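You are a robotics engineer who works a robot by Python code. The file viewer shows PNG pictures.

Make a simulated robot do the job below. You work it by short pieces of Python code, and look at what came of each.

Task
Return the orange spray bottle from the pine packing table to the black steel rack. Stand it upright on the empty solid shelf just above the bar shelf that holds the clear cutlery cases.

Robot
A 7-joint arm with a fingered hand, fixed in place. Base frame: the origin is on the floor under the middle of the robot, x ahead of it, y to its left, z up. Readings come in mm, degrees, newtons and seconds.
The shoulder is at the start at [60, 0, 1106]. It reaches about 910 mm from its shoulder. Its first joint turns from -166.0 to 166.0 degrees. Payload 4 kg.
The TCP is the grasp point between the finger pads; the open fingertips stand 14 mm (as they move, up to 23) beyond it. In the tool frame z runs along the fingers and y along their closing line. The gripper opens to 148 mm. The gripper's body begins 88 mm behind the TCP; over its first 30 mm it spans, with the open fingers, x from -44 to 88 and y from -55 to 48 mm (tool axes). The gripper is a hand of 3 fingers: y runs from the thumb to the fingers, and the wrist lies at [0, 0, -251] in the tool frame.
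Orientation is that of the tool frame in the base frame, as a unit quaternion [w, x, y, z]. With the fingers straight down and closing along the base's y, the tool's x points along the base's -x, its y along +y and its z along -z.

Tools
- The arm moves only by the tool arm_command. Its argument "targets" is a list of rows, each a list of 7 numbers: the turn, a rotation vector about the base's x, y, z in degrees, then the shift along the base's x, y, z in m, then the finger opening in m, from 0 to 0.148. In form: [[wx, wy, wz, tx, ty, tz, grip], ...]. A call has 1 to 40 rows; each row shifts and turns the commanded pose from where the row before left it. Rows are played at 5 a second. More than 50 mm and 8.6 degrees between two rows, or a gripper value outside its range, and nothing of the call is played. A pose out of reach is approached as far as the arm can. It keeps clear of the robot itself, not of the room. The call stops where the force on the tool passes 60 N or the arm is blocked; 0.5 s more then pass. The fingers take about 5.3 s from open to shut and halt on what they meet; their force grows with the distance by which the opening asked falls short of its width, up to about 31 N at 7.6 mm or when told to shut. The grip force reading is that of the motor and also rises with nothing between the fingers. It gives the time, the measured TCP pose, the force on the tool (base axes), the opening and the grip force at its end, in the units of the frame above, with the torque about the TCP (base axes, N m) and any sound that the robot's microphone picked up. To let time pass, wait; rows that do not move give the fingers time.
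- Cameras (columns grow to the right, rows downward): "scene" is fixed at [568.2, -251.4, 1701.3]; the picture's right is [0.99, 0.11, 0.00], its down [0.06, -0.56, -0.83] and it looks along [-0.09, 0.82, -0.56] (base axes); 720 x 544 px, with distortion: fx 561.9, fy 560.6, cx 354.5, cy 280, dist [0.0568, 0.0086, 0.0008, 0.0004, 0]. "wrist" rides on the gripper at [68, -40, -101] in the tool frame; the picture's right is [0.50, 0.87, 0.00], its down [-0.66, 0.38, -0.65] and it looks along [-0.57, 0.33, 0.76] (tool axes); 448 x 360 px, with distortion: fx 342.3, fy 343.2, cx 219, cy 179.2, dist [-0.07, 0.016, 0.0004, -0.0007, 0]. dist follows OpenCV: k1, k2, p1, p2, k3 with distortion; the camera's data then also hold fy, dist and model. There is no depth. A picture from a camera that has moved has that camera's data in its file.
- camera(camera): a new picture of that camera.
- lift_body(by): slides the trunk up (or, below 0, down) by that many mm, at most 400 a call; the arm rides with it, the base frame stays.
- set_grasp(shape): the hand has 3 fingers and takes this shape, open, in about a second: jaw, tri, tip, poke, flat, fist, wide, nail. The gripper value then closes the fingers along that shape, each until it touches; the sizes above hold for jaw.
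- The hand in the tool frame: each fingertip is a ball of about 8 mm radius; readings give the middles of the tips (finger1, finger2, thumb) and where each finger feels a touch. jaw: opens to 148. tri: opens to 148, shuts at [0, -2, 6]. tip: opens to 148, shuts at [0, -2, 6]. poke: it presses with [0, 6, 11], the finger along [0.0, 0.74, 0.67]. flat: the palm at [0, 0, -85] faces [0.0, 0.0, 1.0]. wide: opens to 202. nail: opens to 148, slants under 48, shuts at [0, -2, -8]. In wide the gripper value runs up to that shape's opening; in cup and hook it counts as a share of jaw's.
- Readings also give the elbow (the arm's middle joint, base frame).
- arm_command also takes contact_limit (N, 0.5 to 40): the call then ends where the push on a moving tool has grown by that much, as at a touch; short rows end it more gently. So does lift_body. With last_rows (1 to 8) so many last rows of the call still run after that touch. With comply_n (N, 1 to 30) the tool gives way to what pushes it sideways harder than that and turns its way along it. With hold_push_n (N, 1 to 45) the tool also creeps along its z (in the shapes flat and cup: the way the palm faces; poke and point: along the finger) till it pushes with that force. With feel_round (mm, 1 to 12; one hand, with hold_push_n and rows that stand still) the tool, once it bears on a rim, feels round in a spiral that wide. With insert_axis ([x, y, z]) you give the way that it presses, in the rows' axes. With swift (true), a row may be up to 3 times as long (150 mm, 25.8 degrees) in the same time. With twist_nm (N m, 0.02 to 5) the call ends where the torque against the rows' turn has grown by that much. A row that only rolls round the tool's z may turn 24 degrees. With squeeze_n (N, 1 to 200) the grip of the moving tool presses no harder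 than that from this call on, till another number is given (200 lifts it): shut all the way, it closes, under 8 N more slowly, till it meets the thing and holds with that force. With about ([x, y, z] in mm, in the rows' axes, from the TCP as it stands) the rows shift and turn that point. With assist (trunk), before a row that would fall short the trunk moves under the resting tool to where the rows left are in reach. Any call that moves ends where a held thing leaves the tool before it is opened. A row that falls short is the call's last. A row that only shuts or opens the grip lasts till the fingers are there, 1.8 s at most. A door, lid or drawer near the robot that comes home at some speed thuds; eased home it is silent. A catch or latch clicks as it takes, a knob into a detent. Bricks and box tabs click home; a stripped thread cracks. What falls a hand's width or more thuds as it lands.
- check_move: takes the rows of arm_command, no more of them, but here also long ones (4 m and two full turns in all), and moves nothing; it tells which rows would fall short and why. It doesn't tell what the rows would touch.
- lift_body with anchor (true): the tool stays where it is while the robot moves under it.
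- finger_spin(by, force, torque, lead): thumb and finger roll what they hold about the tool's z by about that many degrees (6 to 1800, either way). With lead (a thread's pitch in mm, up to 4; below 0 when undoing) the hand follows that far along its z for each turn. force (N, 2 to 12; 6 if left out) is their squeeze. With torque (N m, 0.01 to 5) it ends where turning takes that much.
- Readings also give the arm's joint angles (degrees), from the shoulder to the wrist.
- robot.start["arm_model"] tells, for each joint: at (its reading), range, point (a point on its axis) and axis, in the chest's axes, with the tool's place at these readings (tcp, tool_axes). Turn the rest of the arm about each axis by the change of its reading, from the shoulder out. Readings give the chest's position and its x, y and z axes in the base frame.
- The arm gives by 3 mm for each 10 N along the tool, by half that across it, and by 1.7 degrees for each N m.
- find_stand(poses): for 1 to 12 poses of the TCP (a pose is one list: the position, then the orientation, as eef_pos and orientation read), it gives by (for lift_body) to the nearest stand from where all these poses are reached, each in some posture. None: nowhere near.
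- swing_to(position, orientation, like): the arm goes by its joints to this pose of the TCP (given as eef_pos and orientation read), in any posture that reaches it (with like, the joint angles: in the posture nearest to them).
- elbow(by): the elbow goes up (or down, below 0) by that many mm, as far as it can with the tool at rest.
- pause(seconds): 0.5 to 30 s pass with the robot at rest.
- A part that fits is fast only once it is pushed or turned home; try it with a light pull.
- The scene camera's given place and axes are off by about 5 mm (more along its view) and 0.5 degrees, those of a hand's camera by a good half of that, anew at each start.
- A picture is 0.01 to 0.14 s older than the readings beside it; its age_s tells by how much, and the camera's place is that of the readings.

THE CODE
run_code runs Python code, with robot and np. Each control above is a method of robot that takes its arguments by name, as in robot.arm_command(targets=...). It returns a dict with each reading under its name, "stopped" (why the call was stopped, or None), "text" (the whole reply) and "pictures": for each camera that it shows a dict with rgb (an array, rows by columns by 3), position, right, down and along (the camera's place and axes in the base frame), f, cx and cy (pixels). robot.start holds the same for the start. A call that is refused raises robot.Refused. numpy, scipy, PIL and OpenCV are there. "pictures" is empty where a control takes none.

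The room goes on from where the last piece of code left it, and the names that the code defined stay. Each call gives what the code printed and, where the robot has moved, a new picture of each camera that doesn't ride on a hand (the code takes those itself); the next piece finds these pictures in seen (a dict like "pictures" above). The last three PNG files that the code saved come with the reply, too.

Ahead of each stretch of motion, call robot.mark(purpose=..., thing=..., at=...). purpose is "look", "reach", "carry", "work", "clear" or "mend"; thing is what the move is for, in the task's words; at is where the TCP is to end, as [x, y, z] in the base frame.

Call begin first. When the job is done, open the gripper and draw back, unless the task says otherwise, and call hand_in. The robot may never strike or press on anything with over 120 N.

Request:
begin()

```text
The code runs in /workdir/runs/start0.
t: 0.0
eef_pos: [389.4, 76.1, 1359.0]
orientation: [0.001, 0.0, 1.0, 0.0]
contact_force: [0.6, -0.5, -0.3]
torque: [-0.01, 0.02, 0.0]
width: 148.0
gripper_force: 0.0
shape: jaw
fingertips: [[70.9, 40.9, 6.4], [-70.6, 41.3, 5.8], [0.4, -82.1, 5.6]]
joint angles: [-11.9, 4.0, 1.2, 60.8, -0.1, 115.2, -76.9]
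elbow: [117.5, 14.7, 1439.3]
trunk travel left (down, up): [-541.0, 49.0]
chest position: [-0.1, -0.3, 1106.0]
chest axes: [[1.0, 0.0004, 0.0], [-0.0004, 1.0, -0.0001], [0.0, 0.0001, 1.0]]
at 0 s; pictures: scene
```

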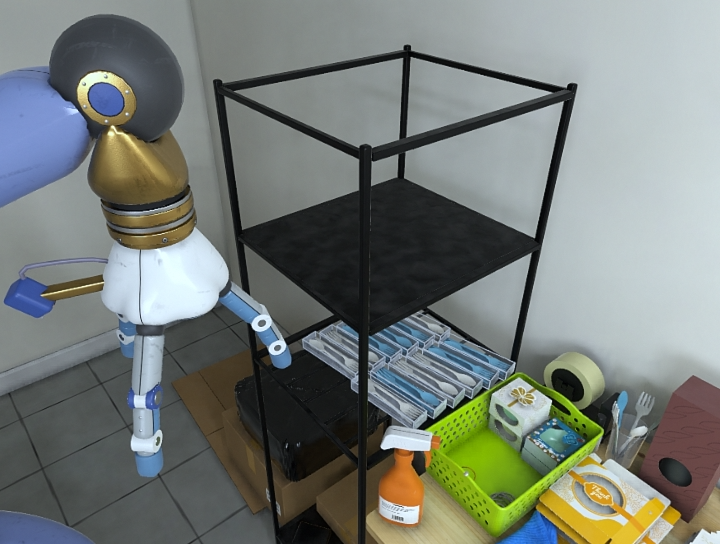

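```python
import numpy as np, cv2
from PIL import Image
s=robot.start
for k,v in s.items():
    if k not in('pictures',): print(k,v)
r=robot.camera(camera='scene'); S=r['pictures']['scene']
print({k:v for k,v in S.items() if k!='rgb'})
Image.fromarray(S['rgb']).resize((1440,1088),Image.LANCZOS).save('scene.png')
r=robot.camera(camera='wrist'); W=r['pictures']['wrist']
print({k:v for k,v in W.items() if k!='rgb'})
Image.fromarray(W['rgb']).resize((896,720),Image.LANCZOS).save('wrist.png')
Image.fromarray(S['rgb'][400:544,340:500]).resize((1120,1008),Image.BICUBIC).save('crop.png')
```

```text
stopped None
text t: 0.0
eef_pos: [389.4, 76.1, 1359.0]
orientation: [0.001, 0.0, 1.0, 0.0]
contact_force: [0.6, -0.5, -0.3]
torque: [-0.01, 0.02, 0.0]
width: 148.0
gripper_force: 0.0
shape: jaw
fingertips: [[70.9, 40.9, 6.4], [-70.6, 41.3, 5.8], [0.4, -82.1, 5.6]]
joint angles: [-11.9, 4.0, 1.2, 60.8, -0.1, 115.2, -76.9]
elbow: [117.5, 14.7, 1439.3]
trunk travel left (down, up): [-541.0, 49.0]
chest position: [-0.1, -0.3, 1106.0]
chest axes: [[1.0, 0.0004, 0.0], [-0.0004, 1.0, -0.0001], [0.0, 0.0001, 1.0]]
t 0.0
eef_pos [389.4, 76.1, 1359.0]
orientation [0.001, 0.0, 1.0, 0.0]
contact_force [0.6, -0.5, -0.3]
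torque [-0.01, 0.02, 0.0]
width 148.0
gripper_force 0.0
shape jaw
fingertips [[70.9, 40.9, 6.4], [-70.6, 41.3, 5.8], [0.4, -82.1, 5.6]]
joint angles [-11.9, 4.0, 1.2, 60.8, -0.1, 115.2, -76.9]
elbow [117.5, 14.7, 1439.3]
trunk travel left (down, up) [-541.0, 49.0]
chest position [-0.1, -0.3, 1106.0]
chest axes [[1.0, 0.0004, 0.0], [-0.0004, 1.0, -0.0001], [0.0, 0.0001, 1.0]]
arm_model {'at': [-11.95, 3.98, 1.19, 60.79, -0.09, 115.16, -76.91], 'range': [[-164.0, 164.0], [-84.0, 118.0], [-147.0, 147.0], [2.0, 147.0], [-164.0, 164.0], [-115.0, 115.0], [-172.0, 172.0]], 'point': [[60.0, -0.1, -161.7], [60.0, -0.1, 0.2], [66.8, 1.4, 100.9], [118.3, 13.0, 333.5], [194.3, 30.6, 410.6], [388.1, 75.7, 504.4], [388.2, 75.7, 434.4]], 'axis': [[0.0, 0.0001, -1.0], [-0.207, 0.9783, 0.0001], [0.0679, 0.0143, 0.9976], [-0.2273, 0.9738, 0.0015], [0.8811, 0.2049, 0.4263], [-0.2266, 0.974, 0.0001], [0.0012, 0.0004, -1.0]], 'slides': [False, False, False, False, False, False, False], 'tcp': [388.4, 75.8, 253.7], 'tool_axes': [[-1.0, -0.0001, -0.0012], [-0.0001, 1.0, 0.0004], [0.0012, 0.0004, -1.0]]}
{'position': array([ 568.2, -251.4, 1701.3]), 'right': array([0.994 , 0.1097, 0.    ]), 'down': array([ 0.0613, -0.5553, -0.8294]), 'along': array([-0.0909,  0.8244, -0.5587]), 'f': 561.9, 'cx': 354.5, 'cy': 280.0, 'fy': 560.6, 'dist': array([0.0568, 0.0086, 0.0008, 0.0004, 0.    ]), 'model': 'radial', 'age_s': 0.044}
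{'position': array([ 319. ,   36.9, 1460.7]), 'right': array([-5.007e-01,  8.656e-01, -4.000e-04]), 'down': array([0.6543, 0.3789, 0.6545]), 'along': array([ 0.5667,  0.3274, -0.756 ]), 'f': 342.3, 'cx': 219.0, 'cy': 179.2, 'fy': 343.2, 'dist': array([-0.07  ,  0.016 ,  0.0004, -0.0007,  0.    ]), 'model': 'radial', 'age_s': 0.023}
at 0 s; pictures: scene.png, wrist.png, crop.png
```

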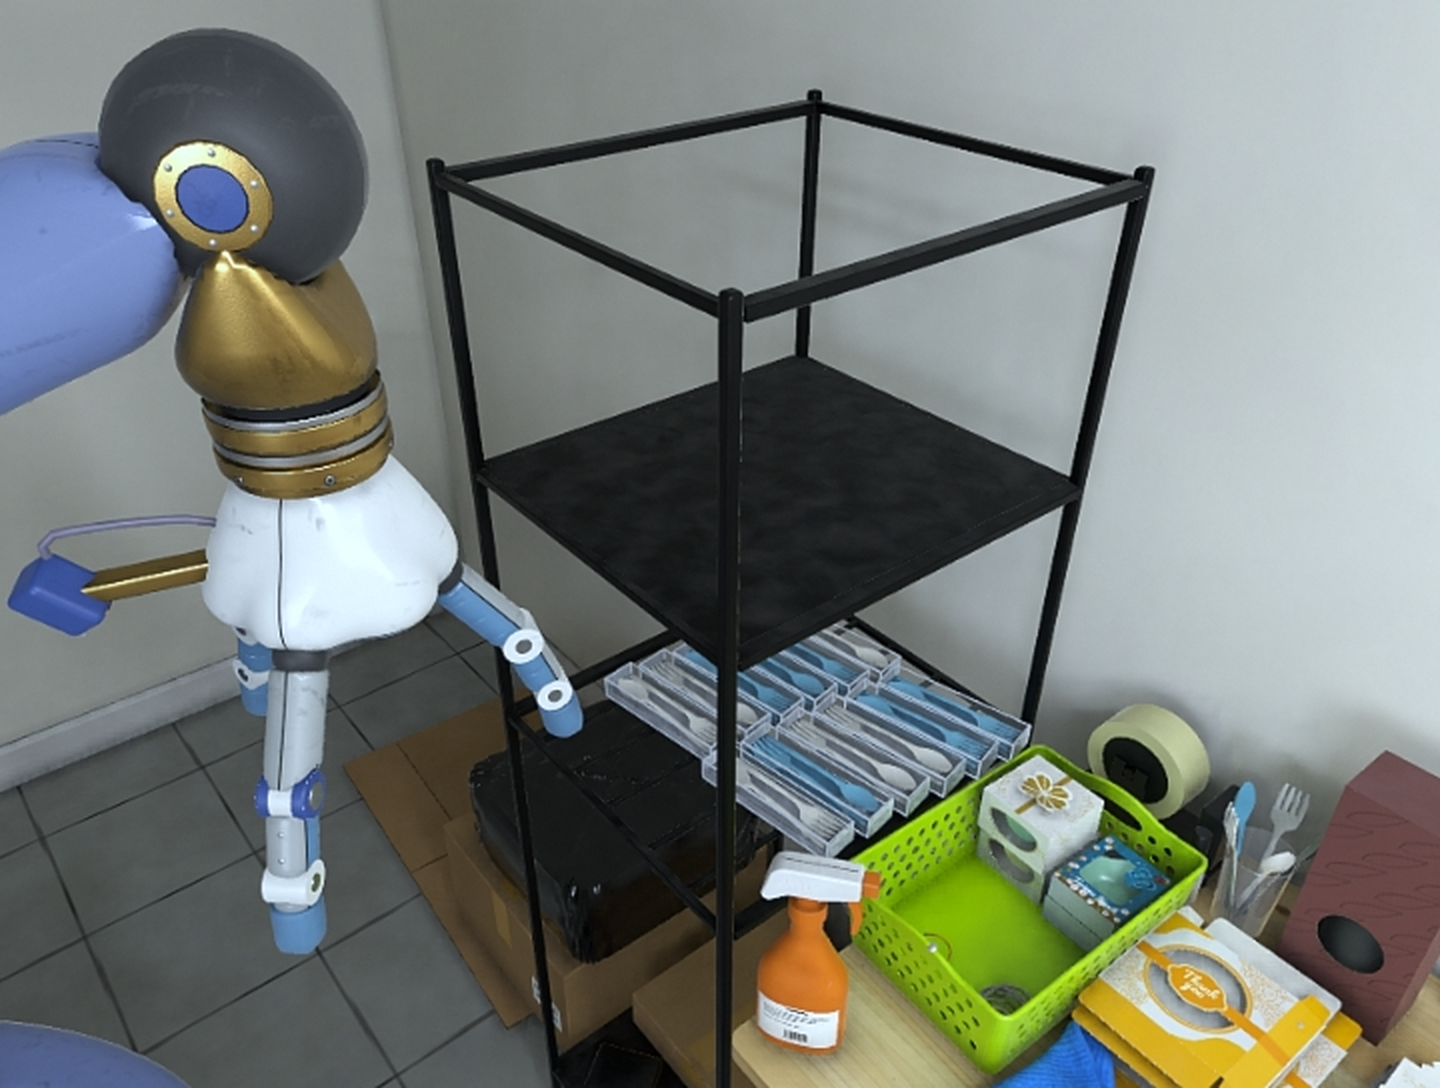

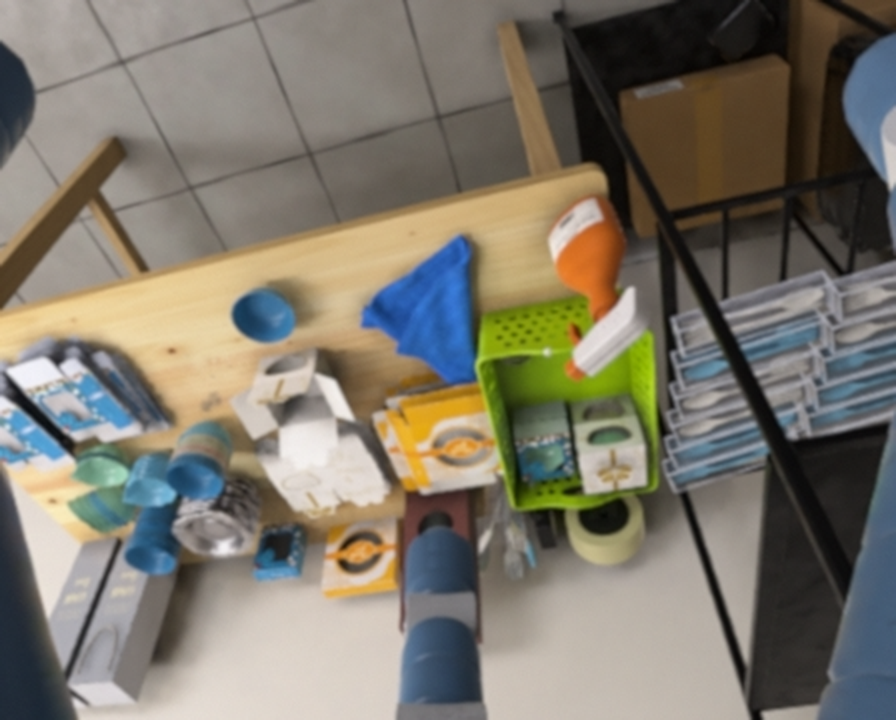

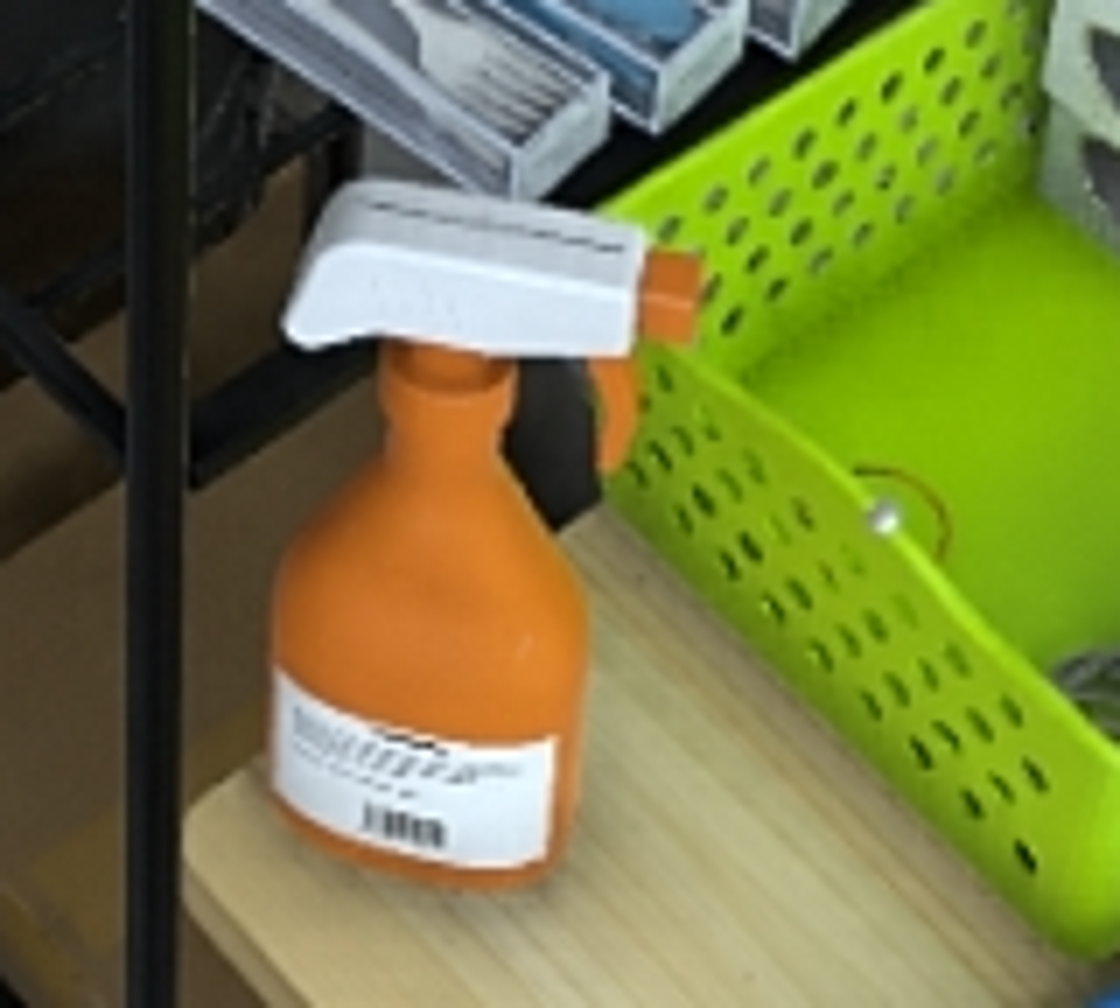

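```python
def ray(C,u,v):
    K=np.array([[C['f'],0,C['cx']],[0,C['fy'],C['cy']],[0,0,1]])
    p=cv2.undistortPoints(np.array([[[u,v]]],float),K,np.array(C['dist']))[0,0]
    d=p[0]*np.array(C['right'])+p[1]*np.array(C['down'])+np.array(C['along'])
    return np.array(C['position'],float),d/np.linalg.norm(d)
def proj(C,P):
    P=np.atleast_2d(np.array(P,float))-C['position']
    Q=np.stack([P@C['right'],P@C['down'],P@C['along']],1)
    K=np.array([[C['f'],0,C['cx']],[0,C['fy'],C['cy']],[0,0,1]])
    return cv2.projectPoints(Q,np.zeros(3),np.zeros(3),K,np.array(C['dist']))[0][:,0]
def tri(*rs):
    A=np.zeros((3,3));b=np.zeros(3)
    for o,d in rs:
        M=np.eye(3)-np.outer(d,d);A+=M;b+=M@o
    P=np.linalg.solve(A,b)
    return P.round(1),[round(float(np.linalg.norm(np.cross(P-o,d))),1) for o,d in rs]
def atz(C,u,v,z):
    o,d=ray(C,u,v);return (o+d*(z-o[2])/d[2]).round(1)
def crop(C,x0,y0,x1,y1,k,name,step=10,gam=1):
    im=C['rgb'][y0:y1,x0:x1]
    im=(255*(im/255.)**gam).astype(np.uint8)
    im=cv2.resize(im,None,fx=k,fy=k,interpolation=cv2.INTER_CUBIC)
    for x in range((x0//step+1)*step,x1,step):
        X=int((x-x0+.5)*k);cv2.line(im,(X,0),(X,8),(255,0,0),1);cv2.putText(im,str(x),(X-12,20),0,.38,(255,0,0),1)
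        for y in range((y0//step+1)*step,y1,step):
            cv2.circle(im,(X,int((y-y0+.5)*k)),1,(255,0,255),-1)
    for y in range((y0//step+1)*step,y1,step):
        Y=int((y-y0+.5)*k);cv2.line(im,(0,Y),(8,Y),(255,0,0),1);cv2.putText(im,str(y),(10,Y+4),0,.38,(255,0,0),1)
    Image.fromarray(im).save(name)
S0,W0=S,W
crop(W,230,70,350,210,8,'a.png')
crop(W,260,0,448,360,3,'b.png',20,0.7)
crop(S,350,405,470,544,8,'c.png')
```

```text
at 0 s; pictures: a.png, b.png, c.png
```

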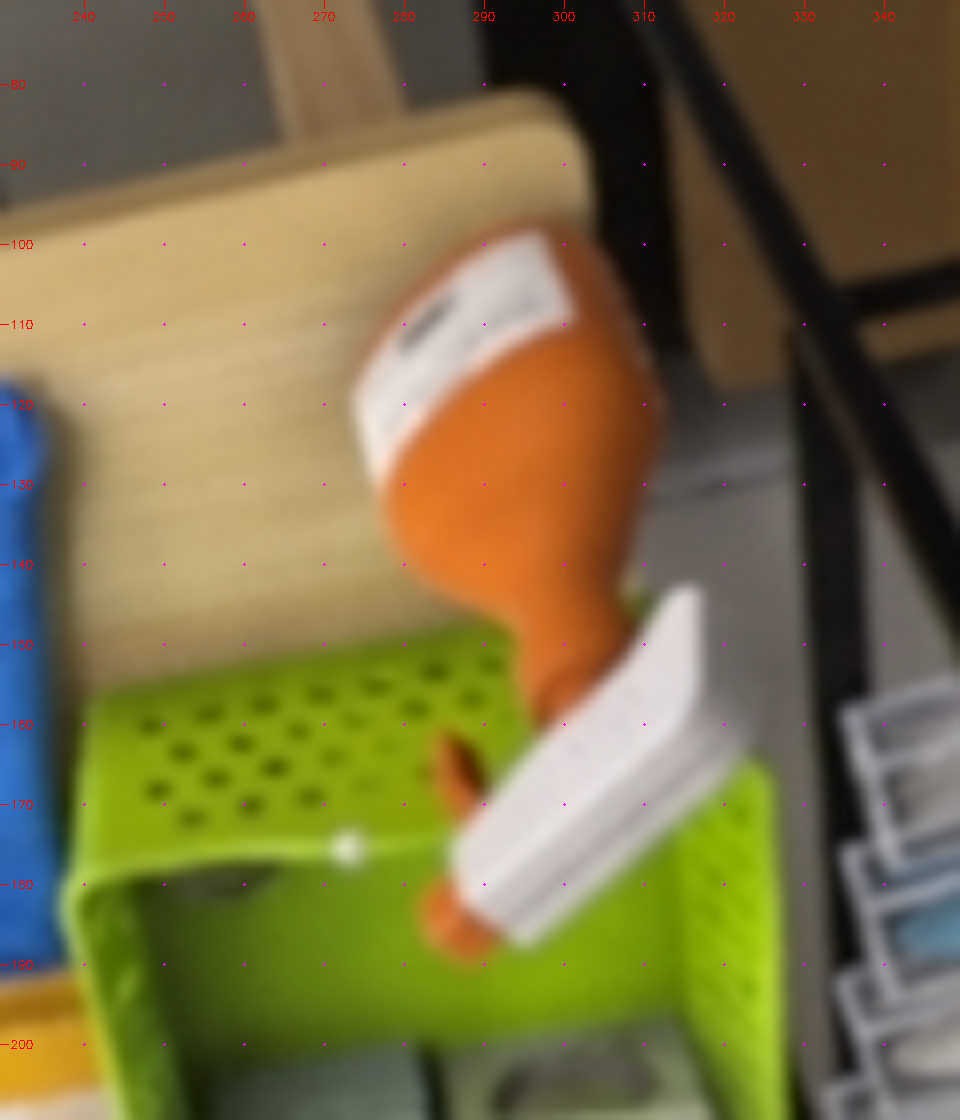

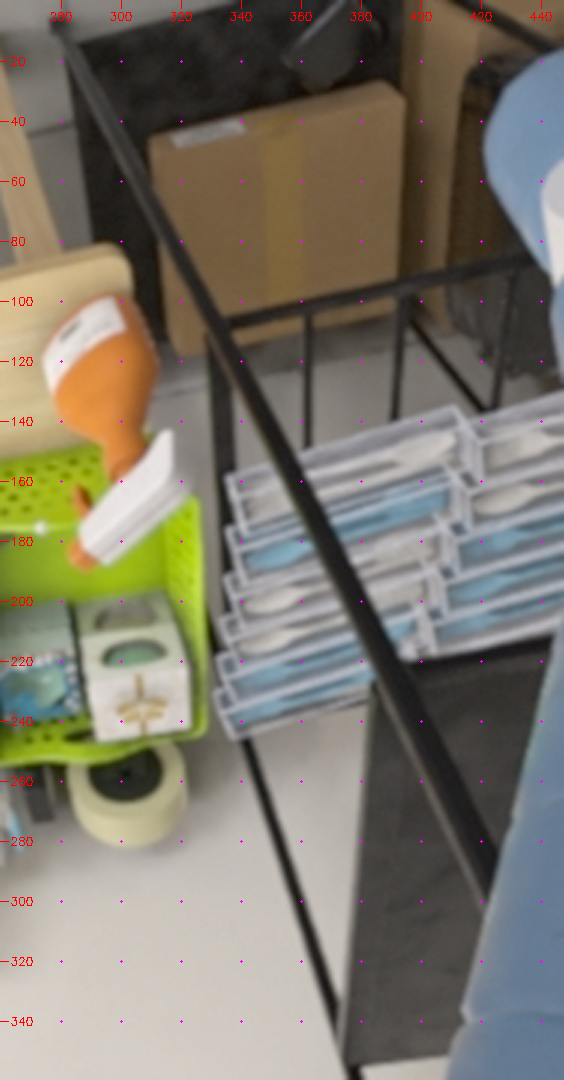

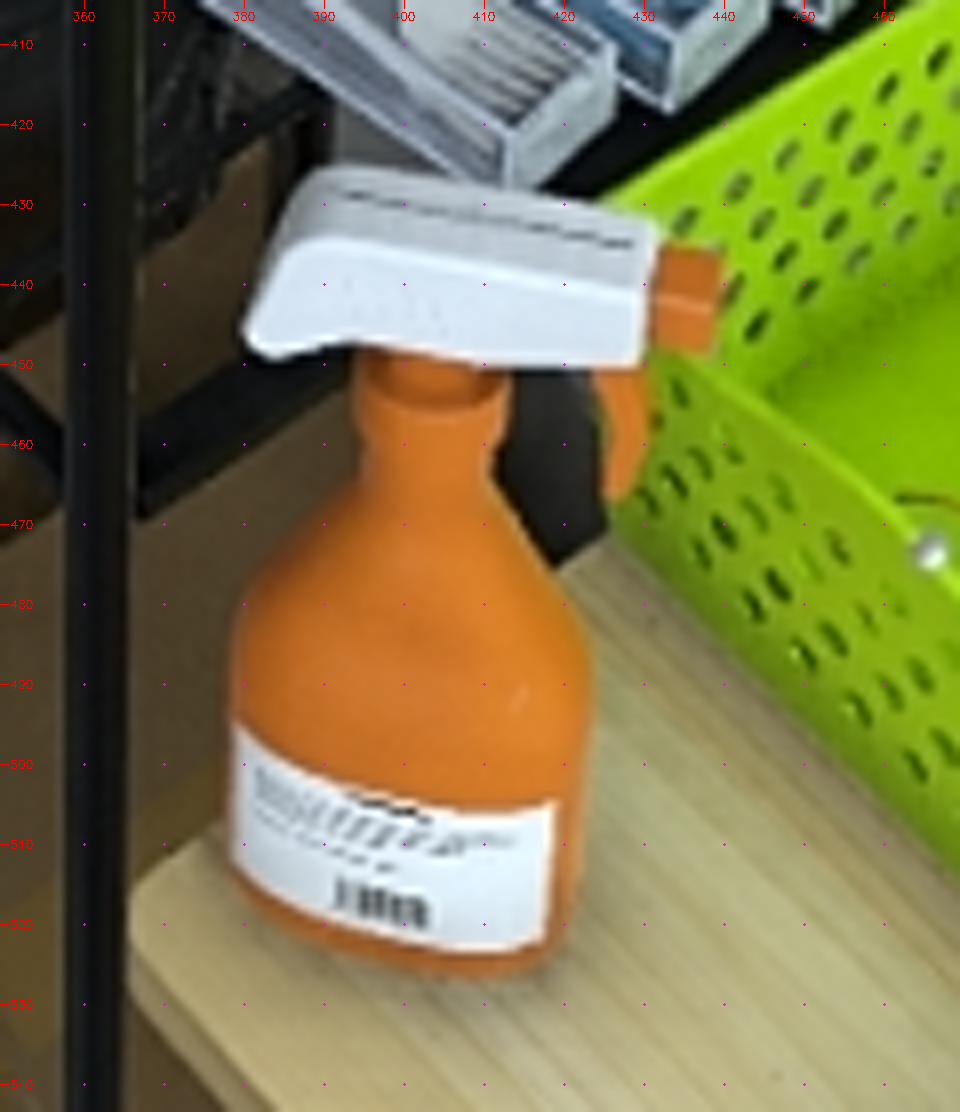

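```python
pairs={'barcode':((397,517.5),(283,110)),'nozzle':((435.5,442),(287,185)),'tail':((381.5,447),(315.5,143.5)),'trigger tip':((426.5,466),(285.5,161.5)),'pearl':((466,473.3),(273,175.5)),
'label tl':((378.5,495),(301.5,110)),'label bl':((378.5,512),(297,98.5)),'table corner':((366,519),(300,86)),'headfront top':((431,437),(293,186)),
'shelf near':((367,331),(385,226)),'shelf far R':((539,246),(375,353)),'bar near':((363,463),(333,108)),'bow':((522,396),(306,236))}
for k,(a,b) in pairs.items(): print(k,tri(ray(S,*a),ray(W,*b)))
crop(S,200,30,400,380,3,'a.png',20,0.6)
crop(S,380,30,600,380,3,'b.png',20,0.6)
```

```text
barcode (array([576.6, 350.7, 789.4]), [1.6, 1.6])
nozzle (array([630.8, 367.6, 975.5]), [0.8, 0.8])
tail (array([543.9, 374.4, 942. ]), [1.7, 1.7])
trigger tip (array([620.5, 367.4, 914.7]), [1.0, 1.0])
pearl (array([691.2, 394.1, 871.1]), [1.5, 1.5])
label tl (array([542.3, 366.5, 826.3]), [0.9, 0.9])
label bl (array([542.9, 366.7, 775.7]), [1.7, 1.7])
table corner (array([520.8, 361.5, 758.9]), [1.8, 1.8])
headfront top (array([623.7, 374.9, 979.7]), [0.4, 0.4])
shelf near (array([ 513.2,  421.2, 1148. ]), [3.1, 3.1])
shelf far R (array([ 817.3,  724.1, 1150.9]), [4.3, 4.3])
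bar near (array([507.1, 426.1, 825.4]), [5.2, 5.2])
bow (array([811.6, 587.4, 878.5]), [0.1, 0.1])
at 0 s; pictures: a.png, b.png
```

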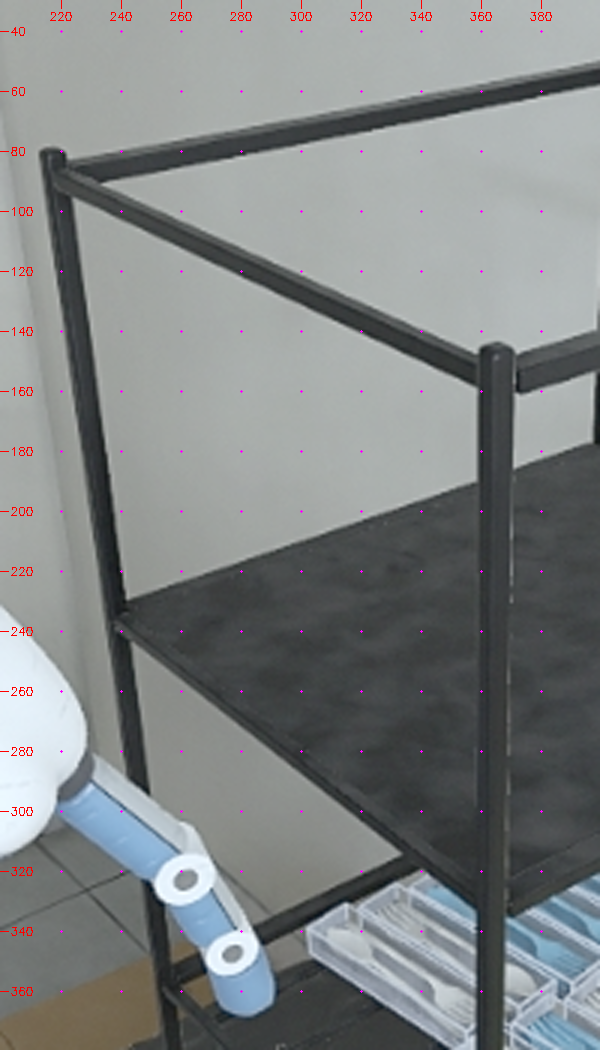

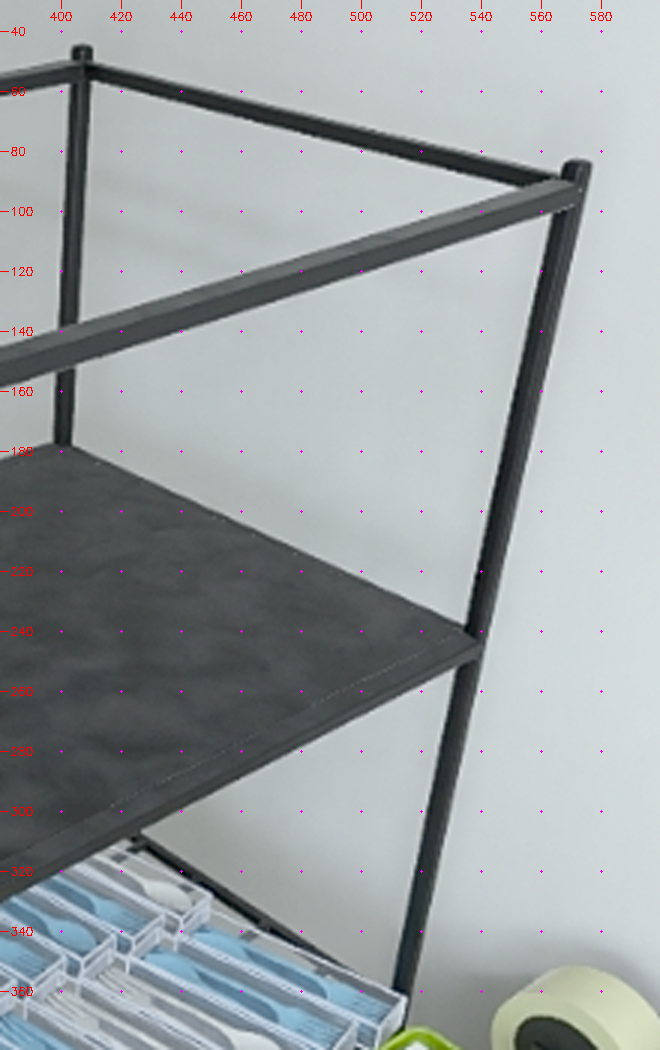

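```python
cs={'near':((364,328),(365,147)),'left':((240,236),(217.5,81)),'far':((401,178),(407,46)),'right':((538,243),(572,85))}
for k,(a,b) in cs.items():
    P=atz(S,*a,1155);o,d=ray(S,*b);t=np.dot(P[:2]-o[:2],d[:2])/np.dot(d[:2],d[:2]);print(k,P,(o+t*d).round(1))
# near post from planes
def vplane(C,pts):
    return [ray(C,*p) for p in pts]
for p in [(281,15),(300,52),(333,108),(360,160),(392,226),(420,285)]:
    o,d=ray(W,*p);print('W',np.degrees(np.arctan2(d[1],d[0])))
for p in [(365,150),(364.5,240),(363,340),(362,420),(361.5,540)]:
    o,d=ray(S,*p);print('S',np.degrees(np.arctan2(d[1],d[0])))
def aty(C,u,v,y):
    o,d=ray(C,u,v);return (o+d*(y-o[1])/d[1]).round(1)
for p in [(378,490),(423.5,490),(378,510),(421.5,515),(394.5,462),(411,462),(393.5,454),(413,454),(410,432)]:
    print(p,aty(S,*p,374))
for p in [(380,517),(390,523),(400,526),(410,527),(418,524)]: print(atz(S,*p,760))
for p in [(273.5,118),(280,107),(290,99),(297,97),(303,101)]: print('w',atz(W,*p,760))
print('basket',[atz(W,*p,868) for p in [(238,180),(273,175.5),(325,166),(328,245),(256,254)]])
print('table',[atz(W,*p,760) for p in [(0,160),(150,120),(230,99),(300,86),(309,140)]])
print('cloth',[atz(W,*p,765) for p in [(232,119),(181,160),(237,190)]])
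print('bowl',atz(W,132,157,790))
```

```text
near [ 508.5  424.2 1155. ] [ 506.9  424.1 1445.7]
left [ 238.7  684.2 1155. ] [ 236.4  683.4 1450. ]
far [ 541.5  999.4 1155. ] [ 539.6  999.4 1447.7]
right [ 814.7  719.8 1155. ] [ 813.6  720.1 1449. ]
W 62.84633076653078
W 62.95971724659239
W 64.2140693382694
W 64.32790498137221
W 64.19846192252542
W 64.1326210213558
S 95.18066003836088
S 95.11992297582216
S 95.16685223152626
S 95.18957308969797
S 95.06915825396507
(378, 490) [541.1 374.  831.1]
(423.5, 490) [620.4 374.  843.7]
(378, 510) [542.4 374.  773.5]
(421.5, 515) [621.3 374.  772.1]
(394.5, 462) [567.3 374.  910.3]
(411, 462) [594.9 374.  914.3]
(393.5, 454) [564.9 374.  930.4]
(413, 454) [597.1 374.  935. ]
(410, 432) [589.4 374.  987.5]
[546.7 369.5 760. ]
[565.5 359.8 760. ]
[583.7 356.  760. ]
[601.6 356.2 760. ]
[615.9 363.6 760. ]
w [615.4 356.2 760. ]
w [584.1 352.1 760. ]
w [556.1 359.6 760. ]
w [544.1 370.2 760. ]
w [545.  388.3 760. ]
basket [array([743.5, 332.5, 868. ]), array([692.2, 394.3, 868. ]), array([611.1, 478.9, 868. ]), array([820.2, 676.5, 868. ]), array([953. , 524.6, 868. ])]
table [array([1076.6, -195.4,  760. ]), array([766.1, 106.6, 760. ]), array([624.8, 242.2, 760. ]), array([519.4, 359.2, 760. ]), array([621.6, 469.2, 760. ])]
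cloth [array([664.5, 271.5, 765. ]), array([833.1, 221.2, 765. ]), array([849.7, 401. , 765. ])]
bowl [866.7 105.6 790. ]
at 0 s; pictures: none, as the robot has not moved
```

```python
from scipy.spatial.transform import Rotation as Rot
def Rq(q): return Rot.from_quat([q[1],q[2],q[3],q[0]]).as_matrix()
def qR(R):
    q=Rot.from_matrix(R).as_quat();return [float(q[3]),float(q[0]),float(q[1]),float(q[2])]
T0=np.array(s['eef_pos']);R0=Rq(s['orientation'])
print(proj(S,T0+np.array(s['fingertips'])@R0.T))
crop(S,190,250,310,380,8,'a.png')
crop(S,0,200,240,490,4,'b.png',20)
e=np.array([np.cos(np.radians(30)),.5,0]);n=np.array([-.5,e[0],0])
for p in [(226,290),(261.5,323),(277,347.5),(281,360),(283,368),(232,283),(219,302),(268,313),(252,331),(286,345),(268,350),(291,361),(272,365)]:
    o,d=ray(S,*p);P=o+d*np.dot(T0-o,n)/np.dot(d,n);print(p,round(np.dot(P-T0,e),1),round(T0[2]-P[2],1))
```

```text
[[128.3007348  355.52689922]
 [280.16831286 365.34107608]
 [145.73919659 474.8062207 ]]
(226, 290) 44.6 -88.3
(261.5, 323) 69.3 -47.3
(277, 347.5) 80.4 -16.3
(281, 360) 83.0 -0.7
(283, 368) 84.1 9.4
(232, 283) 49.9 -93.5
(219, 302) 37.8 -78.6
(268, 313) 75.7 -55.9
(252, 331) 60.6 -41.5
(286, 345) 88.7 -16.3
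(268, 350) 72.3 -16.3
(291, 361) 92.0 3.8
(272, 365) 74.4 2.1
at 0 s; pictures: a.png, b.png
```

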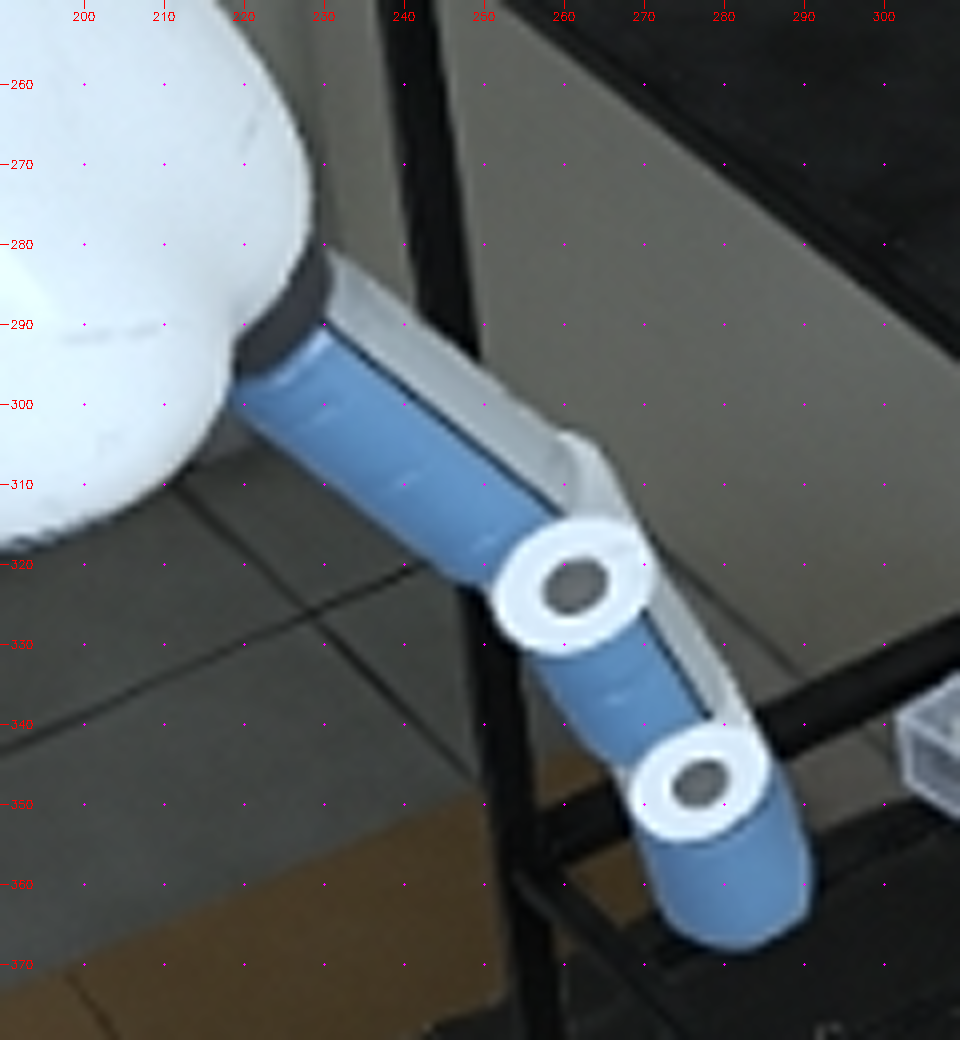

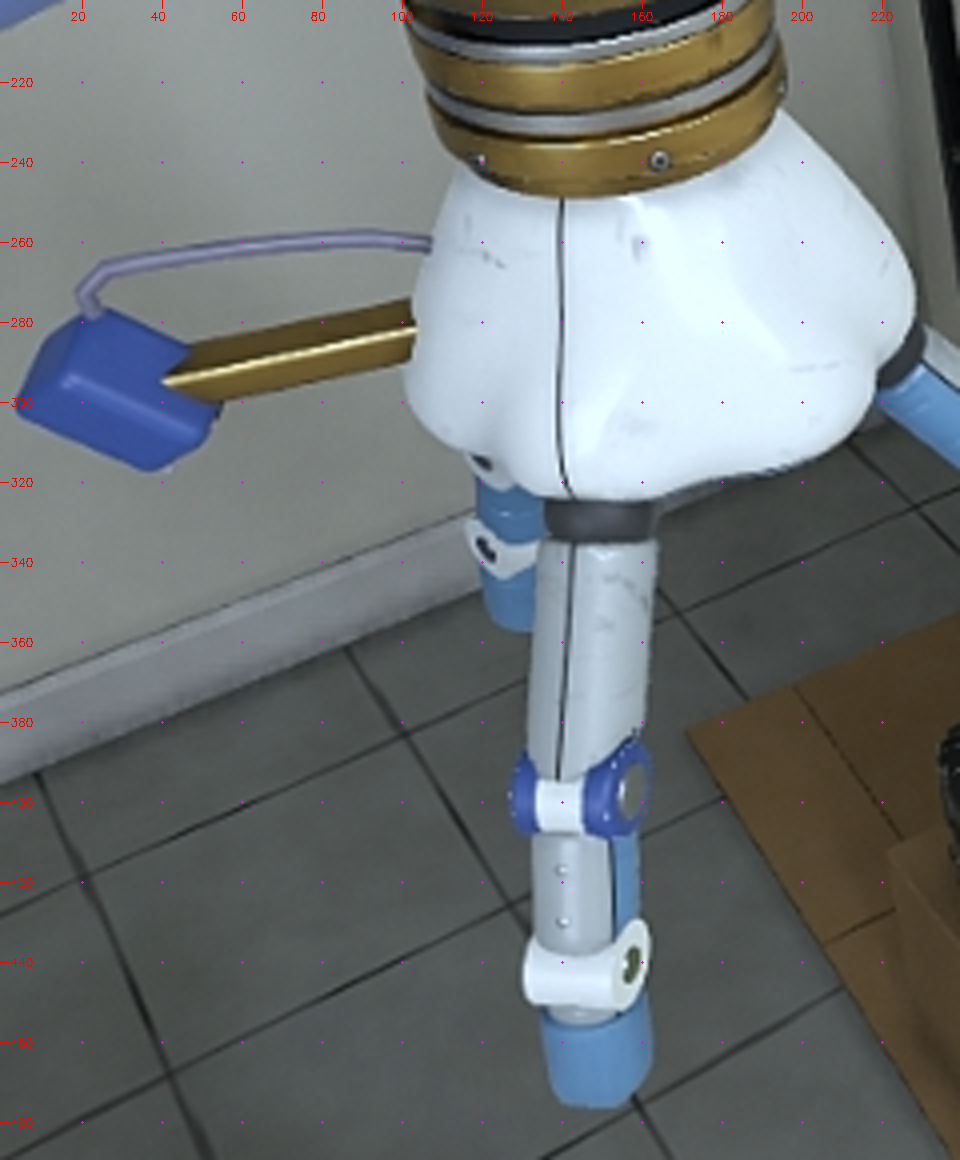

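```python
print('label top S',[atz(S,*p,826.3)[:2].tolist() for p in [(378.7,495),(384,499),(390,502),(400,504.8),(410,505.6),(419,504.7)]])
print('label top W',[atz(W,*p,826.3)[:2].tolist() for p in [(301.5,110),(296,112),(290,115.5),(283,121.5),(279,127),(277,131)]])
print('label bot S',[atz(S,*p,776)[:2].tolist() for p in [(378.7,512),(384,516.5),(390,519.3),(400,522.3),(410,523.5),(417.5,522)]])
print('label bot W',[atz(W,*p,776)[:2].tolist() for p in [(297,98.5),(290,100.8),(283,106),(277,113.5),(274,119)]])
a,b=atz(S,393,429,983),atz(S,428.5,435,983);print(a,b,np.degrees(np.arctan2(*(b-a)[1::-1])))
a,b=atz(S,394,434.5,981),atz(S,430,441,981);print(a,b,np.degrees(np.arctan2(*(b-a)[1::-1])))
a,b=atz(S,394,425.3,981),atz(S,431,432,981);print(a,b,np.degrees(np.arctan2(*(b-a)[1::-1])))
a,b=atz(W,320,167,981),atz(W,296,187.5,981);print(a,b,np.degrees(np.arctan2(*(b-a)[1::-1])))
print('neck',tri(ray(S,402.8,462),ray(W,301,149)))
```

```text
label top S [[542.9, 367.5], [552.7, 360.7], [563.5, 356.0], [581.0, 352.6], [598.3, 353.0], [613.8, 356.6]]
label top W [[541.7, 365.6], [551.4, 358.6], [564.6, 352.8], [584.0, 348.8], [599.6, 349.6], [610.1, 351.9]]
label bot S [[544.0, 368.5], [554.1, 360.7], [565.1, 356.5], [583.2, 352.7], [600.9, 352.5], [614.1, 356.9]]
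label bot W [[541.8, 364.9], [554.2, 354.9], [572.6, 349.2], [595.0, 348.9], [610.2, 351.5]]
[561.8 381.  983. ] [619.4 375.2 983. ] -5.749985210710688
[564.  371.6 981. ] [621.9 365.  981. ] -6.503055944881721
[563.  390.8 981. ] [623.6 383.6 981. ] -6.775656169398999
[561.8 388.3 981. ] [623.3 381.7 981. ] -6.125371940199744
neck (array([581.4, 376.2, 910.1]), [0.4, 0.4])
at 0 s; pictures: none, as the robot has not moved
```

```python
def ring(a,b,n,N=72):
    t=np.linspace(0,2*np.pi,N,endpoint=False)
    return np.stack([a*np.sign(np.cos(t))*abs(np.cos(t))**(2/n),b*np.sign(np.sin(t))*abs(np.sin(t))**(2/n)],1)
def bottle_local(p,dz=3,N=72):
    A,B,n,z1,z2,am=p
    pts=[]
    for z in np.arange(0,176,dz):
        a=np.interp(z,[0,5,z1,z1+.35*(z2-z1),z2,180],[A-3,A,A,am,14,14]);f=(a-14)/(A-14)
        r=ring(a,14+(B-14)*f if z>5 else B-(A-a),2+(n-2)*f,N);pts.append(np.c_[r,np.full(len(r),z)])
    return np.array(pts)
def Rz(d): return Rot.from_euler('z',d,degrees=True).as_matrix()
silS=[(394.6,462),(393,466),(388,471),(382,478),(378.7,484),(378,492),(378,502),(378.2,512),(381,518),(390,523.3),(400,526),(410,526.8),(418,524),(421.5,517),(422.5,505),(423.7,492),(422.8,484),(419,476),(414.5,469),(411.3,463)]
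silW=[(308,146),(308,139),(310.5,130),(312.5,121),(310,112),(305,102.5),(298,97.3),(290,99),(280,107.3),(274,116.5),(275.2,126),(278,135),(283,142),(290,145.5),(293.7,149),(294.5,155)]
from scipy.optimize import least_squares
from scipy.spatial import ConvexHull
def sd(C,rings,pts):
    uv=proj(C,rings.reshape(-1,3)).reshape(len(rings),-1,2).astype(np.float32)
    hs=[cv2.convexHull(np.concatenate([uv[i],uv[i+1]])) for i in range(len(uv)-1)]
    return [max(cv2.pointPolygonTest(h,(float(p[0]),float(p[1])),True) for h in hs) for p in pts]
def res(x):
    L=bottle_local(x[4:])@Rz(-6.5).T
    return np.r_[sd(S,L+[x[0],x[1],760],silS),sd(W,L+[x[2],x[3],760],silW),(x[6]-2.5)*1]
f=least_squares(res,[581,377,581,373,40.5,24.5,2.5,80,145,34],diff_step=1e-3)
print(f.x.round(1),f.fun.round(1));BP=f.x[4:]
# rails
nin=np.array([.694,.720,0]);P0=np.array([507,425,0.])
for p in [(240,92.5),(240,101),(300,119.5),(300,129),(350,143),(350,153.5),(260,250),(260,256),(340,311),(340,318),(300,400),(340,442)]:
    o,d=ray(S,*p);print(p,(o+d*np.dot(P0-o,nin)/np.dot(d,nin)).round(1))
```

```text
[582.1 380.4 581.4 377.2  40.1  26.9   2.7  74.7 132.5  32.3] [-0.4  0.4  0.6  0.6 -0.4 -0.5 -0.1  0.4  0.2  0.1 -0.1 -0.   0.1  0.1
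  0.4  0.5  0.1 -0.5 -0.8  0.2 -0.1 -0.1  0.1 -0.2 -1.   0.  -0.1  0.4
  0.  -0.1 -0.4  0.3 -0.4  0.4 -0.1 -1.   0.2]
(240, 92.5) [ 287.   637.  1446.1]
(240, 101) [ 284.6  639.3 1432. ]
(300, 119.5) [ 405.4  522.9 1444.6]
(300, 129) [ 404.4  523.9 1430.6]
(350, 143) [ 485.5  445.8 1442. ]
(350, 153.5) [ 485.4  445.8 1427.9]
(260, 250) [ 292.2  632.1 1157.5]
(260, 256) [ 290.3  633.9 1143.1]
(340, 311) [ 465.7  464.8 1153.8]
(340, 318) [ 465.5  465.  1139.4]
(300, 400) [364.7 562.2 840.7]
(340, 442) [460.5 469.8 832.9]
at 0 s; pictures: none, as the robot has not moved
```

```python
from scipy.spatial import cKDTree
from scipy.optimize import minimize
BC=np.array([581.7,378.5,760.])
BL=bottle_local(BP,1,360).reshape(-1,3)
def dense():
    A,B,n,z1,z2,am=BP;out=[]
    t=np.linspace(0,2*np.pi,360,endpoint=False)
    for z in np.arange(0,176,.7):
        a=np.interp(z,[0,5,z1,z1+.35*(z2-z1),z2,180],[A-3,A,A,am,14,14]);f=(a-14)/(A-14);b=14+(B-14)*f;m=2+(n-2)*f
        r=(abs(np.cos(t)/a)**m+abs(np.sin(t)/b)**m)**(-1/m);out.append(np.c_[r*np.cos(t),r*np.sin(t),np.full(360,z)])
    return np.concatenate(out)
BL=dense();BW=BL@Rz(-6.5).T+BC;tree=cKDTree(BW)
def Rtool(az,pitch,roll=0):
    a,t=np.radians([az,pitch]);z=np.array([np.cos(a)*np.cos(t),np.sin(a)*np.cos(t),-np.sin(t)]);y=np.array([-np.sin(a),np.cos(a),0])
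    return np.stack([np.cross(y,z),y,z],1)@Rz(roll)
dirs=np.array([[.866,.5,0],[-.866,.5,0],[0,-1,0]])
def contacts(T,R,tz=10):
    out=[]
    rs=np.arange(82,8,-.25)
    for d in dirs:
        P=T+(rs[:,None]*d+[0,0,tz])@R.T;dd,ii=tree.query(P);k=np.argmax(dd<8)
        if dd[k]>=8: return None
        out.append((rs[k],BW[ii[k]],(BW[ii[k]]-P[k])/dd[k]))
    return out
def fric(c):
    P=np.array([x[1] for x in c]);N=np.array([x[2] for x in c])
    e=lambda i,j:(P[j]-P[i])/np.linalg.norm(P[j]-P[i])
    def F(x): return np.array([x[0]*e(0,2)+x[1]*e(0,1),(1-x[0])*e(1,2)+x[1]*e(1,0),x[0]*e(2,0)+(1-x[0])*e(2,1)])
    def ang(x):
        f=F(x);return np.degrees(np.arccos((f*N).sum(1)/np.linalg.norm(f,axis=1)))
    m=minimize(lambda x:ang(x).max(),[.5,-.2],method='Nelder-Mead');return round(m.fun),ang([.5,.5]).round()
for az in (18,24,30):
  for pitch,roll in ((0,0),(10,0),(20,0),(20,8),(30,8)):
    for fw in (-6,0):
        R=Rtool(az,pitch,roll);best=None
        for lat in np.arange(4,18,1.):
            T=BC+[0,0,60]+R[:,1]*lat+R[:,2]*(fw-10);c=contacts(T,R)
            if c is None: continue
            e=abs((c[0][0]+c[1][0])/2-c[2][0])
            if best is None or e<best[0]: best=(e,lat,c,T)
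        print(az,pitch,roll,fw,'lat',best[1],best[3].round(),[x[0] for x in best[2]],fric(best[2]))
```

```text
18 0 0 -6 lat 13.0 [562. 386. 820.] [np.float64(52.25), np.float64(42.0), np.float64(48.25)] (25, array([63., 50., 25.]))
18 0 0 0 lat 11.0 [569. 386. 820.] [np.float64(53.0), np.float64(43.0), np.float64(48.5)] (22, array([65., 50., 22.]))
18 10 0 -6 lat 13.0 [563. 386. 823.] [np.float64(54.25), np.float64(40.0), np.float64(48.25)] (24, array([63., 53., 25.]))
18 10 0 0 lat 11.0 [569. 386. 822.] [np.float64(57.25), np.float64(40.5), np.float64(48.5)] (24, array([64., 53., 23.]))
18 20 0 -6 lat 12.0 [564. 385. 825.] [np.float64(55.25), np.float64(39.0), np.float64(47.5)] (23, array([61., 49., 27.]))
18 20 0 0 lat 11.0 [569. 386. 823.] [np.float64(58.25), np.float64(37.75), np.float64(48.5)] (21, array([60., 46., 23.]))
18 20 8 -6 lat 11.0 [565. 384. 827.] [np.float64(47.5), np.float64(45.25), np.float64(46.0)] (27, array([56., 50., 27.]))
18 20 8 0 lat 10.0 [570. 385. 825.] [np.float64(49.0), np.float64(44.0), np.float64(47.25)] (24, array([55., 54., 21.]))
18 30 8 -6 lat 10.0 [566. 384. 829.] [np.float64(47.75), np.float64(43.25), np.float64(45.0)] (23, array([50., 50., 23.]))
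18 30 8 0 lat 9.0 [571. 384. 826.] [np.float64(50.5), np.float64(42.0), np.float64(46.0)] (22, array([51., 49., 23.]))
24 0 0 -6 lat 13.0 [562. 384. 820.] [np.float64(55.25), np.float64(43.5), np.float64(49.25)] (28, array([65., 46., 29.]))
24 0 0 0 lat 11.0 [568. 384. 820.] [np.float64(55.75), np.float64(44.25), np.float64(49.75)] (23, array([63., 47., 23.]))
24 10 0 -6 lat 13.0 [562. 384. 823.] [np.float64(57.5), np.float64(41.25), np.float64(49.25)] (28, array([63., 50., 28.]))
24 10 0 0 lat 11.0 [568. 385. 822.] [np.float64(60.5), np.float64(41.5), np.float64(49.75)] (24, array([64., 52., 24.]))
24 20 0 -6 lat 12.0 [563. 383. 825.] [np.float64(57.5), np.float64(39.75), np.float64(48.5)] (27, array([56., 50., 30.]))
24 20 0 0 lat 11.0 [569. 385. 823.] [np.float64(61.25), np.float64(38.25), np.float64(49.75)] (25, array([57., 48., 24.]))
24 20 8 -6 lat 11.0 [564. 383. 827.] [np.float64(49.75), np.float64(45.75), np.float64(47.0)] (30, array([53., 52., 30.]))
24 20 8 0 lat 10.0 [570. 384. 825.] [np.float64(51.75), np.float64(44.0), np.float64(48.5)] (27, array([55., 54., 26.]))
24 30 8 -6 lat 10.0 [566. 382. 829.] [np.float64(49.5), np.float64(43.0), np.float64(45.75)] (26, array([50., 45., 27.]))
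24 30 8 0 lat 9.0 [571. 383. 826.] [np.float64(52.75), np.float64(41.5), np.float64(47.25)] (26, array([49., 52., 23.]))
30 0 0 -6 lat 13.0 [561. 382. 820.] [np.float64(58.75), np.float64(44.75), np.float64(50.5)] (32, array([63., 42., 32.]))
30 0 0 0 lat 11.0 [568. 383. 820.] [np.float64(59.0), np.float64(45.75), np.float64(51.5)] (29, array([64., 48., 29.]))
30 10 0 -6 lat 13.0 [562. 382. 823.] [np.float64(60.5), np.float64(42.75), np.float64(50.75)] (30, array([64., 46., 31.]))
30 10 0 0 lat 12.0 [567. 384. 822.] [np.float64(62.0), np.float64(41.25), np.float64(52.5)] (28, array([64., 53., 30.]))
30 20 0 -6 lat 12.0 [563. 381. 825.] [np.float64(59.25), np.float64(41.0), np.float64(49.75)] (31, array([56., 48., 34.]))
30 20 0 0 lat 11.0 [568. 383. 823.] [np.float64(63.5), np.float64(39.0), np.float64(51.5)] (30, array([58., 49., 30.]))
30 20 8 -6 lat 11.0 [564. 381. 827.] [np.float64(51.75), np.float64(46.5), np.float64(48.25)] (32, array([51., 53., 32.]))
30 20 8 0 lat 10.0 [569. 383. 825.] [np.float64(54.25), np.float64(44.25), np.float64(50.0)] (32, array([54., 52., 28.]))
30 30 8 -6 lat 10.0 [565. 380. 829.] [np.float64(50.75), np.float64(43.0), np.float64(47.0)] (28, array([48., 44., 30.]))
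30 30 8 0 lat 9.0 [570. 382. 826.] [np.float64(54.25), np.float64(41.0), np.float64(48.5)] (29, array([50., 48., 24.]))
at 0 s; pictures: none, as the robot has not moved
```

```python
AM=s['arm_model'];CH=np.array(s['chest position'])
def fk(q,ch=None):
    R=np.eye(3);t=np.zeros(3);pts=[]
    for i in range(7):
        p=np.array(AM['point'][i]);a=np.array(AM['axis'][i]);a=a/np.linalg.norm(a)
        pts.append(R@p+t)
        Ri=Rot.from_rotvec(a*np.radians(q[i]-AM['at'][i])).as_matrix()
        t=t+R@(p-Ri@p);R=R@Ri
    c=CH if ch is None else ch
    return R@np.array(AM['tcp'])+t+c,R@np.array(AM['tool_axes']).T,np.array(pts)+c
lo,hi=np.array(AM['range']).T
def ik(T,R,q0,w=.02):
    q0=np.clip(q0,lo+.01,hi-.01)
    def f(q):
        t,r,_=fk(q);return np.r_[t-T,5*np.degrees(Rot.from_matrix(r@R.T).as_rotvec()),w*(q-q0)]
    return least_squares(f,q0,bounds=(lo,hi)).x
Rg=Rtool(22,20,6);Tg=np.array([570.,385,826])
Tp=Tg-Rg[:,2]*115-Rg[:,1]*10
q0=np.array(s['joint angles'])
qp=ik(Tp,Rg,np.array([-45,50,0,110,0,-50,-90.]));print(Tp,qp.round(),fk(qp)[2][[3,5]].round())
qg=ik(Tg,Rg,qp);print(qg.round(),fk(qg)[2][[3,5]].round())
for u in np.linspace(0,1,11):
    t,r,p=fk(q0+(qp-q0)*u);print(t.round(),r[:,2].round(2),r[:,1].round(2),p[3].round(),p[5].round())
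def rows_from(poses,T,R):
    rows=[]
    for t,r,g in poses:
        rows.append([*np.degrees(Rot.from_matrix(r@R.T).as_rotvec()).tolist(),*((np.array(t)-T)/1000).tolist(),float(g)/1000]);T,R=np.array(t),r
    return rows
def slerp(Ra,Rb,u): return Rot.from_rotvec(Rot.from_matrix(Rb@Ra.T).as_rotvec()*u).as_matrix()@Ra
N=18
poses=[(T0+(Tp-T0)*u,slerp(R0,Rg,u),148-40*u) for u in np.linspace(0,1,N+1)[1:]]
print(robot.check_move(targets=rows_from(poses,T0,R0))['text'])
q=q0
for t,r,g in poses: q=ik(t,r,q);print(q.round(),fk(q)[2][3].round())
```

```text
[473.19826856 335.16329763 864.35007023] [-49.  54.   3. 129.  29. -73. -85.] [[ 251.  223. 1275.]
 [ 255.  247.  950.]]
[-45.  64.   0. 105.  26. -60. -89.] [[ 283.  226. 1222.]
 [ 352.  297.  912.]]
[ 388.   75. 1360.] [ 0. -0. -1.] [ 0.  1. -0.] [ 118.   13. 1439.] [ 388.   75. 1610.]
[ 464.  135. 1295.] [ 0.1   0.09 -0.99] [-0.09  0.99  0.08] [ 145.   24. 1433.] [ 438.  113. 1544.]
[ 519.  199. 1228.] [ 0.19  0.18 -0.96] [-0.17  0.97  0.15] [ 170.   39. 1424.] [ 471.  153. 1470.]
[ 556.  262. 1160.] [ 0.27  0.28 -0.92] [-0.22  0.95  0.22] [ 192.   57. 1413.] [ 487.  192. 1391.]
[ 576.  315. 1094.] [ 0.36  0.35 -0.87] [-0.25  0.93  0.27] [ 211.   77. 1399.] [ 487.  227. 1312.]
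[ 581.  356. 1032.] [ 0.44  0.4  -0.8 ] [-0.26  0.91  0.31] [ 227.  100. 1383.] [ 471.  256. 1234.]
[575. 380. 975.] [ 0.53  0.42 -0.74] [-0.27  0.91  0.32] [ 240.  123. 1365.] [ 442.  275. 1160.]
[560. 387. 927.] [ 0.63  0.41 -0.66] [-0.28  0.91  0.3 ] [ 249.  148. 1345.] [ 402.  284. 1092.]
[537. 380. 890.] [ 0.72  0.39 -0.57] [-0.29  0.92  0.26] [ 253.  173. 1323.] [ 356.  282. 1034.]
[508. 360. 869.] [ 0.81  0.36 -0.47] [-0.31  0.93  0.19] [ 254.  198. 1300.] [306. 269. 986.]
[473. 335. 864.] [ 0.87  0.35 -0.34] [-0.34  0.94  0.1 ] [ 251.  223. 1275.] [255. 247. 950.]
every row is in reach
fingertips at the last pose, as now bent (base frame): [[439.0, 373.0, 800.0], [489.0, 378.0, 933.0], [506.0, 261.0, 855.0]]
[-13.  -0.   2.  72.  -0. 105. -76.] [  93.    9. 1443.]
[-14.  -4.   3.  81.  -0.  95. -74.] [  72.    5. 1445.]
[-15.  -7.   4.  90.  -0.  86. -73.] [5.600e+01 1.000e+00 1.445e+03]
[-16.  -9.   6.  97.  -1.  76. -72.] [ 4.300e+01 -1.000e+00  1.444e+03]
[-16. -11.   7. 105.  -1.  67. -70.] [  33.   -3. 1444.]
[-17. -12.   9. 111.  -2.  57. -68.] [  28.   -4. 1443.]
[-17. -12.  11. 117.  -4.  47. -65.] [  27.   -4. 1443.]
[-17. -11.  13. 123.  -8.  37. -61.] [ 3.000e+01 -1.000e+00  1.443e+03]
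[-16.  -9.  17. 128. -14.  27. -53.] [  39.    5. 1444.]
[-11.  -6.  25. 133. -30.  18. -35.] [  54.   14. 1444.]
[-11.  -1.  28. 136. -74.  14.   9.] [  80.   21. 1444.]
[ -10.    5.   33.  139. -112.   21.   48.] [ 118.   30. 1438.]
[ -10.   14.   37.  140. -128.   33.   62.] [ 165.   40. 1426.]
[ -12.   24.   37.  141. -137.   46.   69.] [ 214.   55. 1403.]
[ -16.   33.   35.  140. -143.   58.   72.] [ 256.   76. 1371.]
[ -19.   42.   32.  137. -148.   68.   74.] [ 289.  100. 1334.]
[ -23.   51.   29.  134. -152.   76.   76.] [ 313.  125. 1293.]
[ -26.   59.   26.  129. -156.   83.   77.] [ 327.  148. 1252.]
at 0 s; pictures: scene
```

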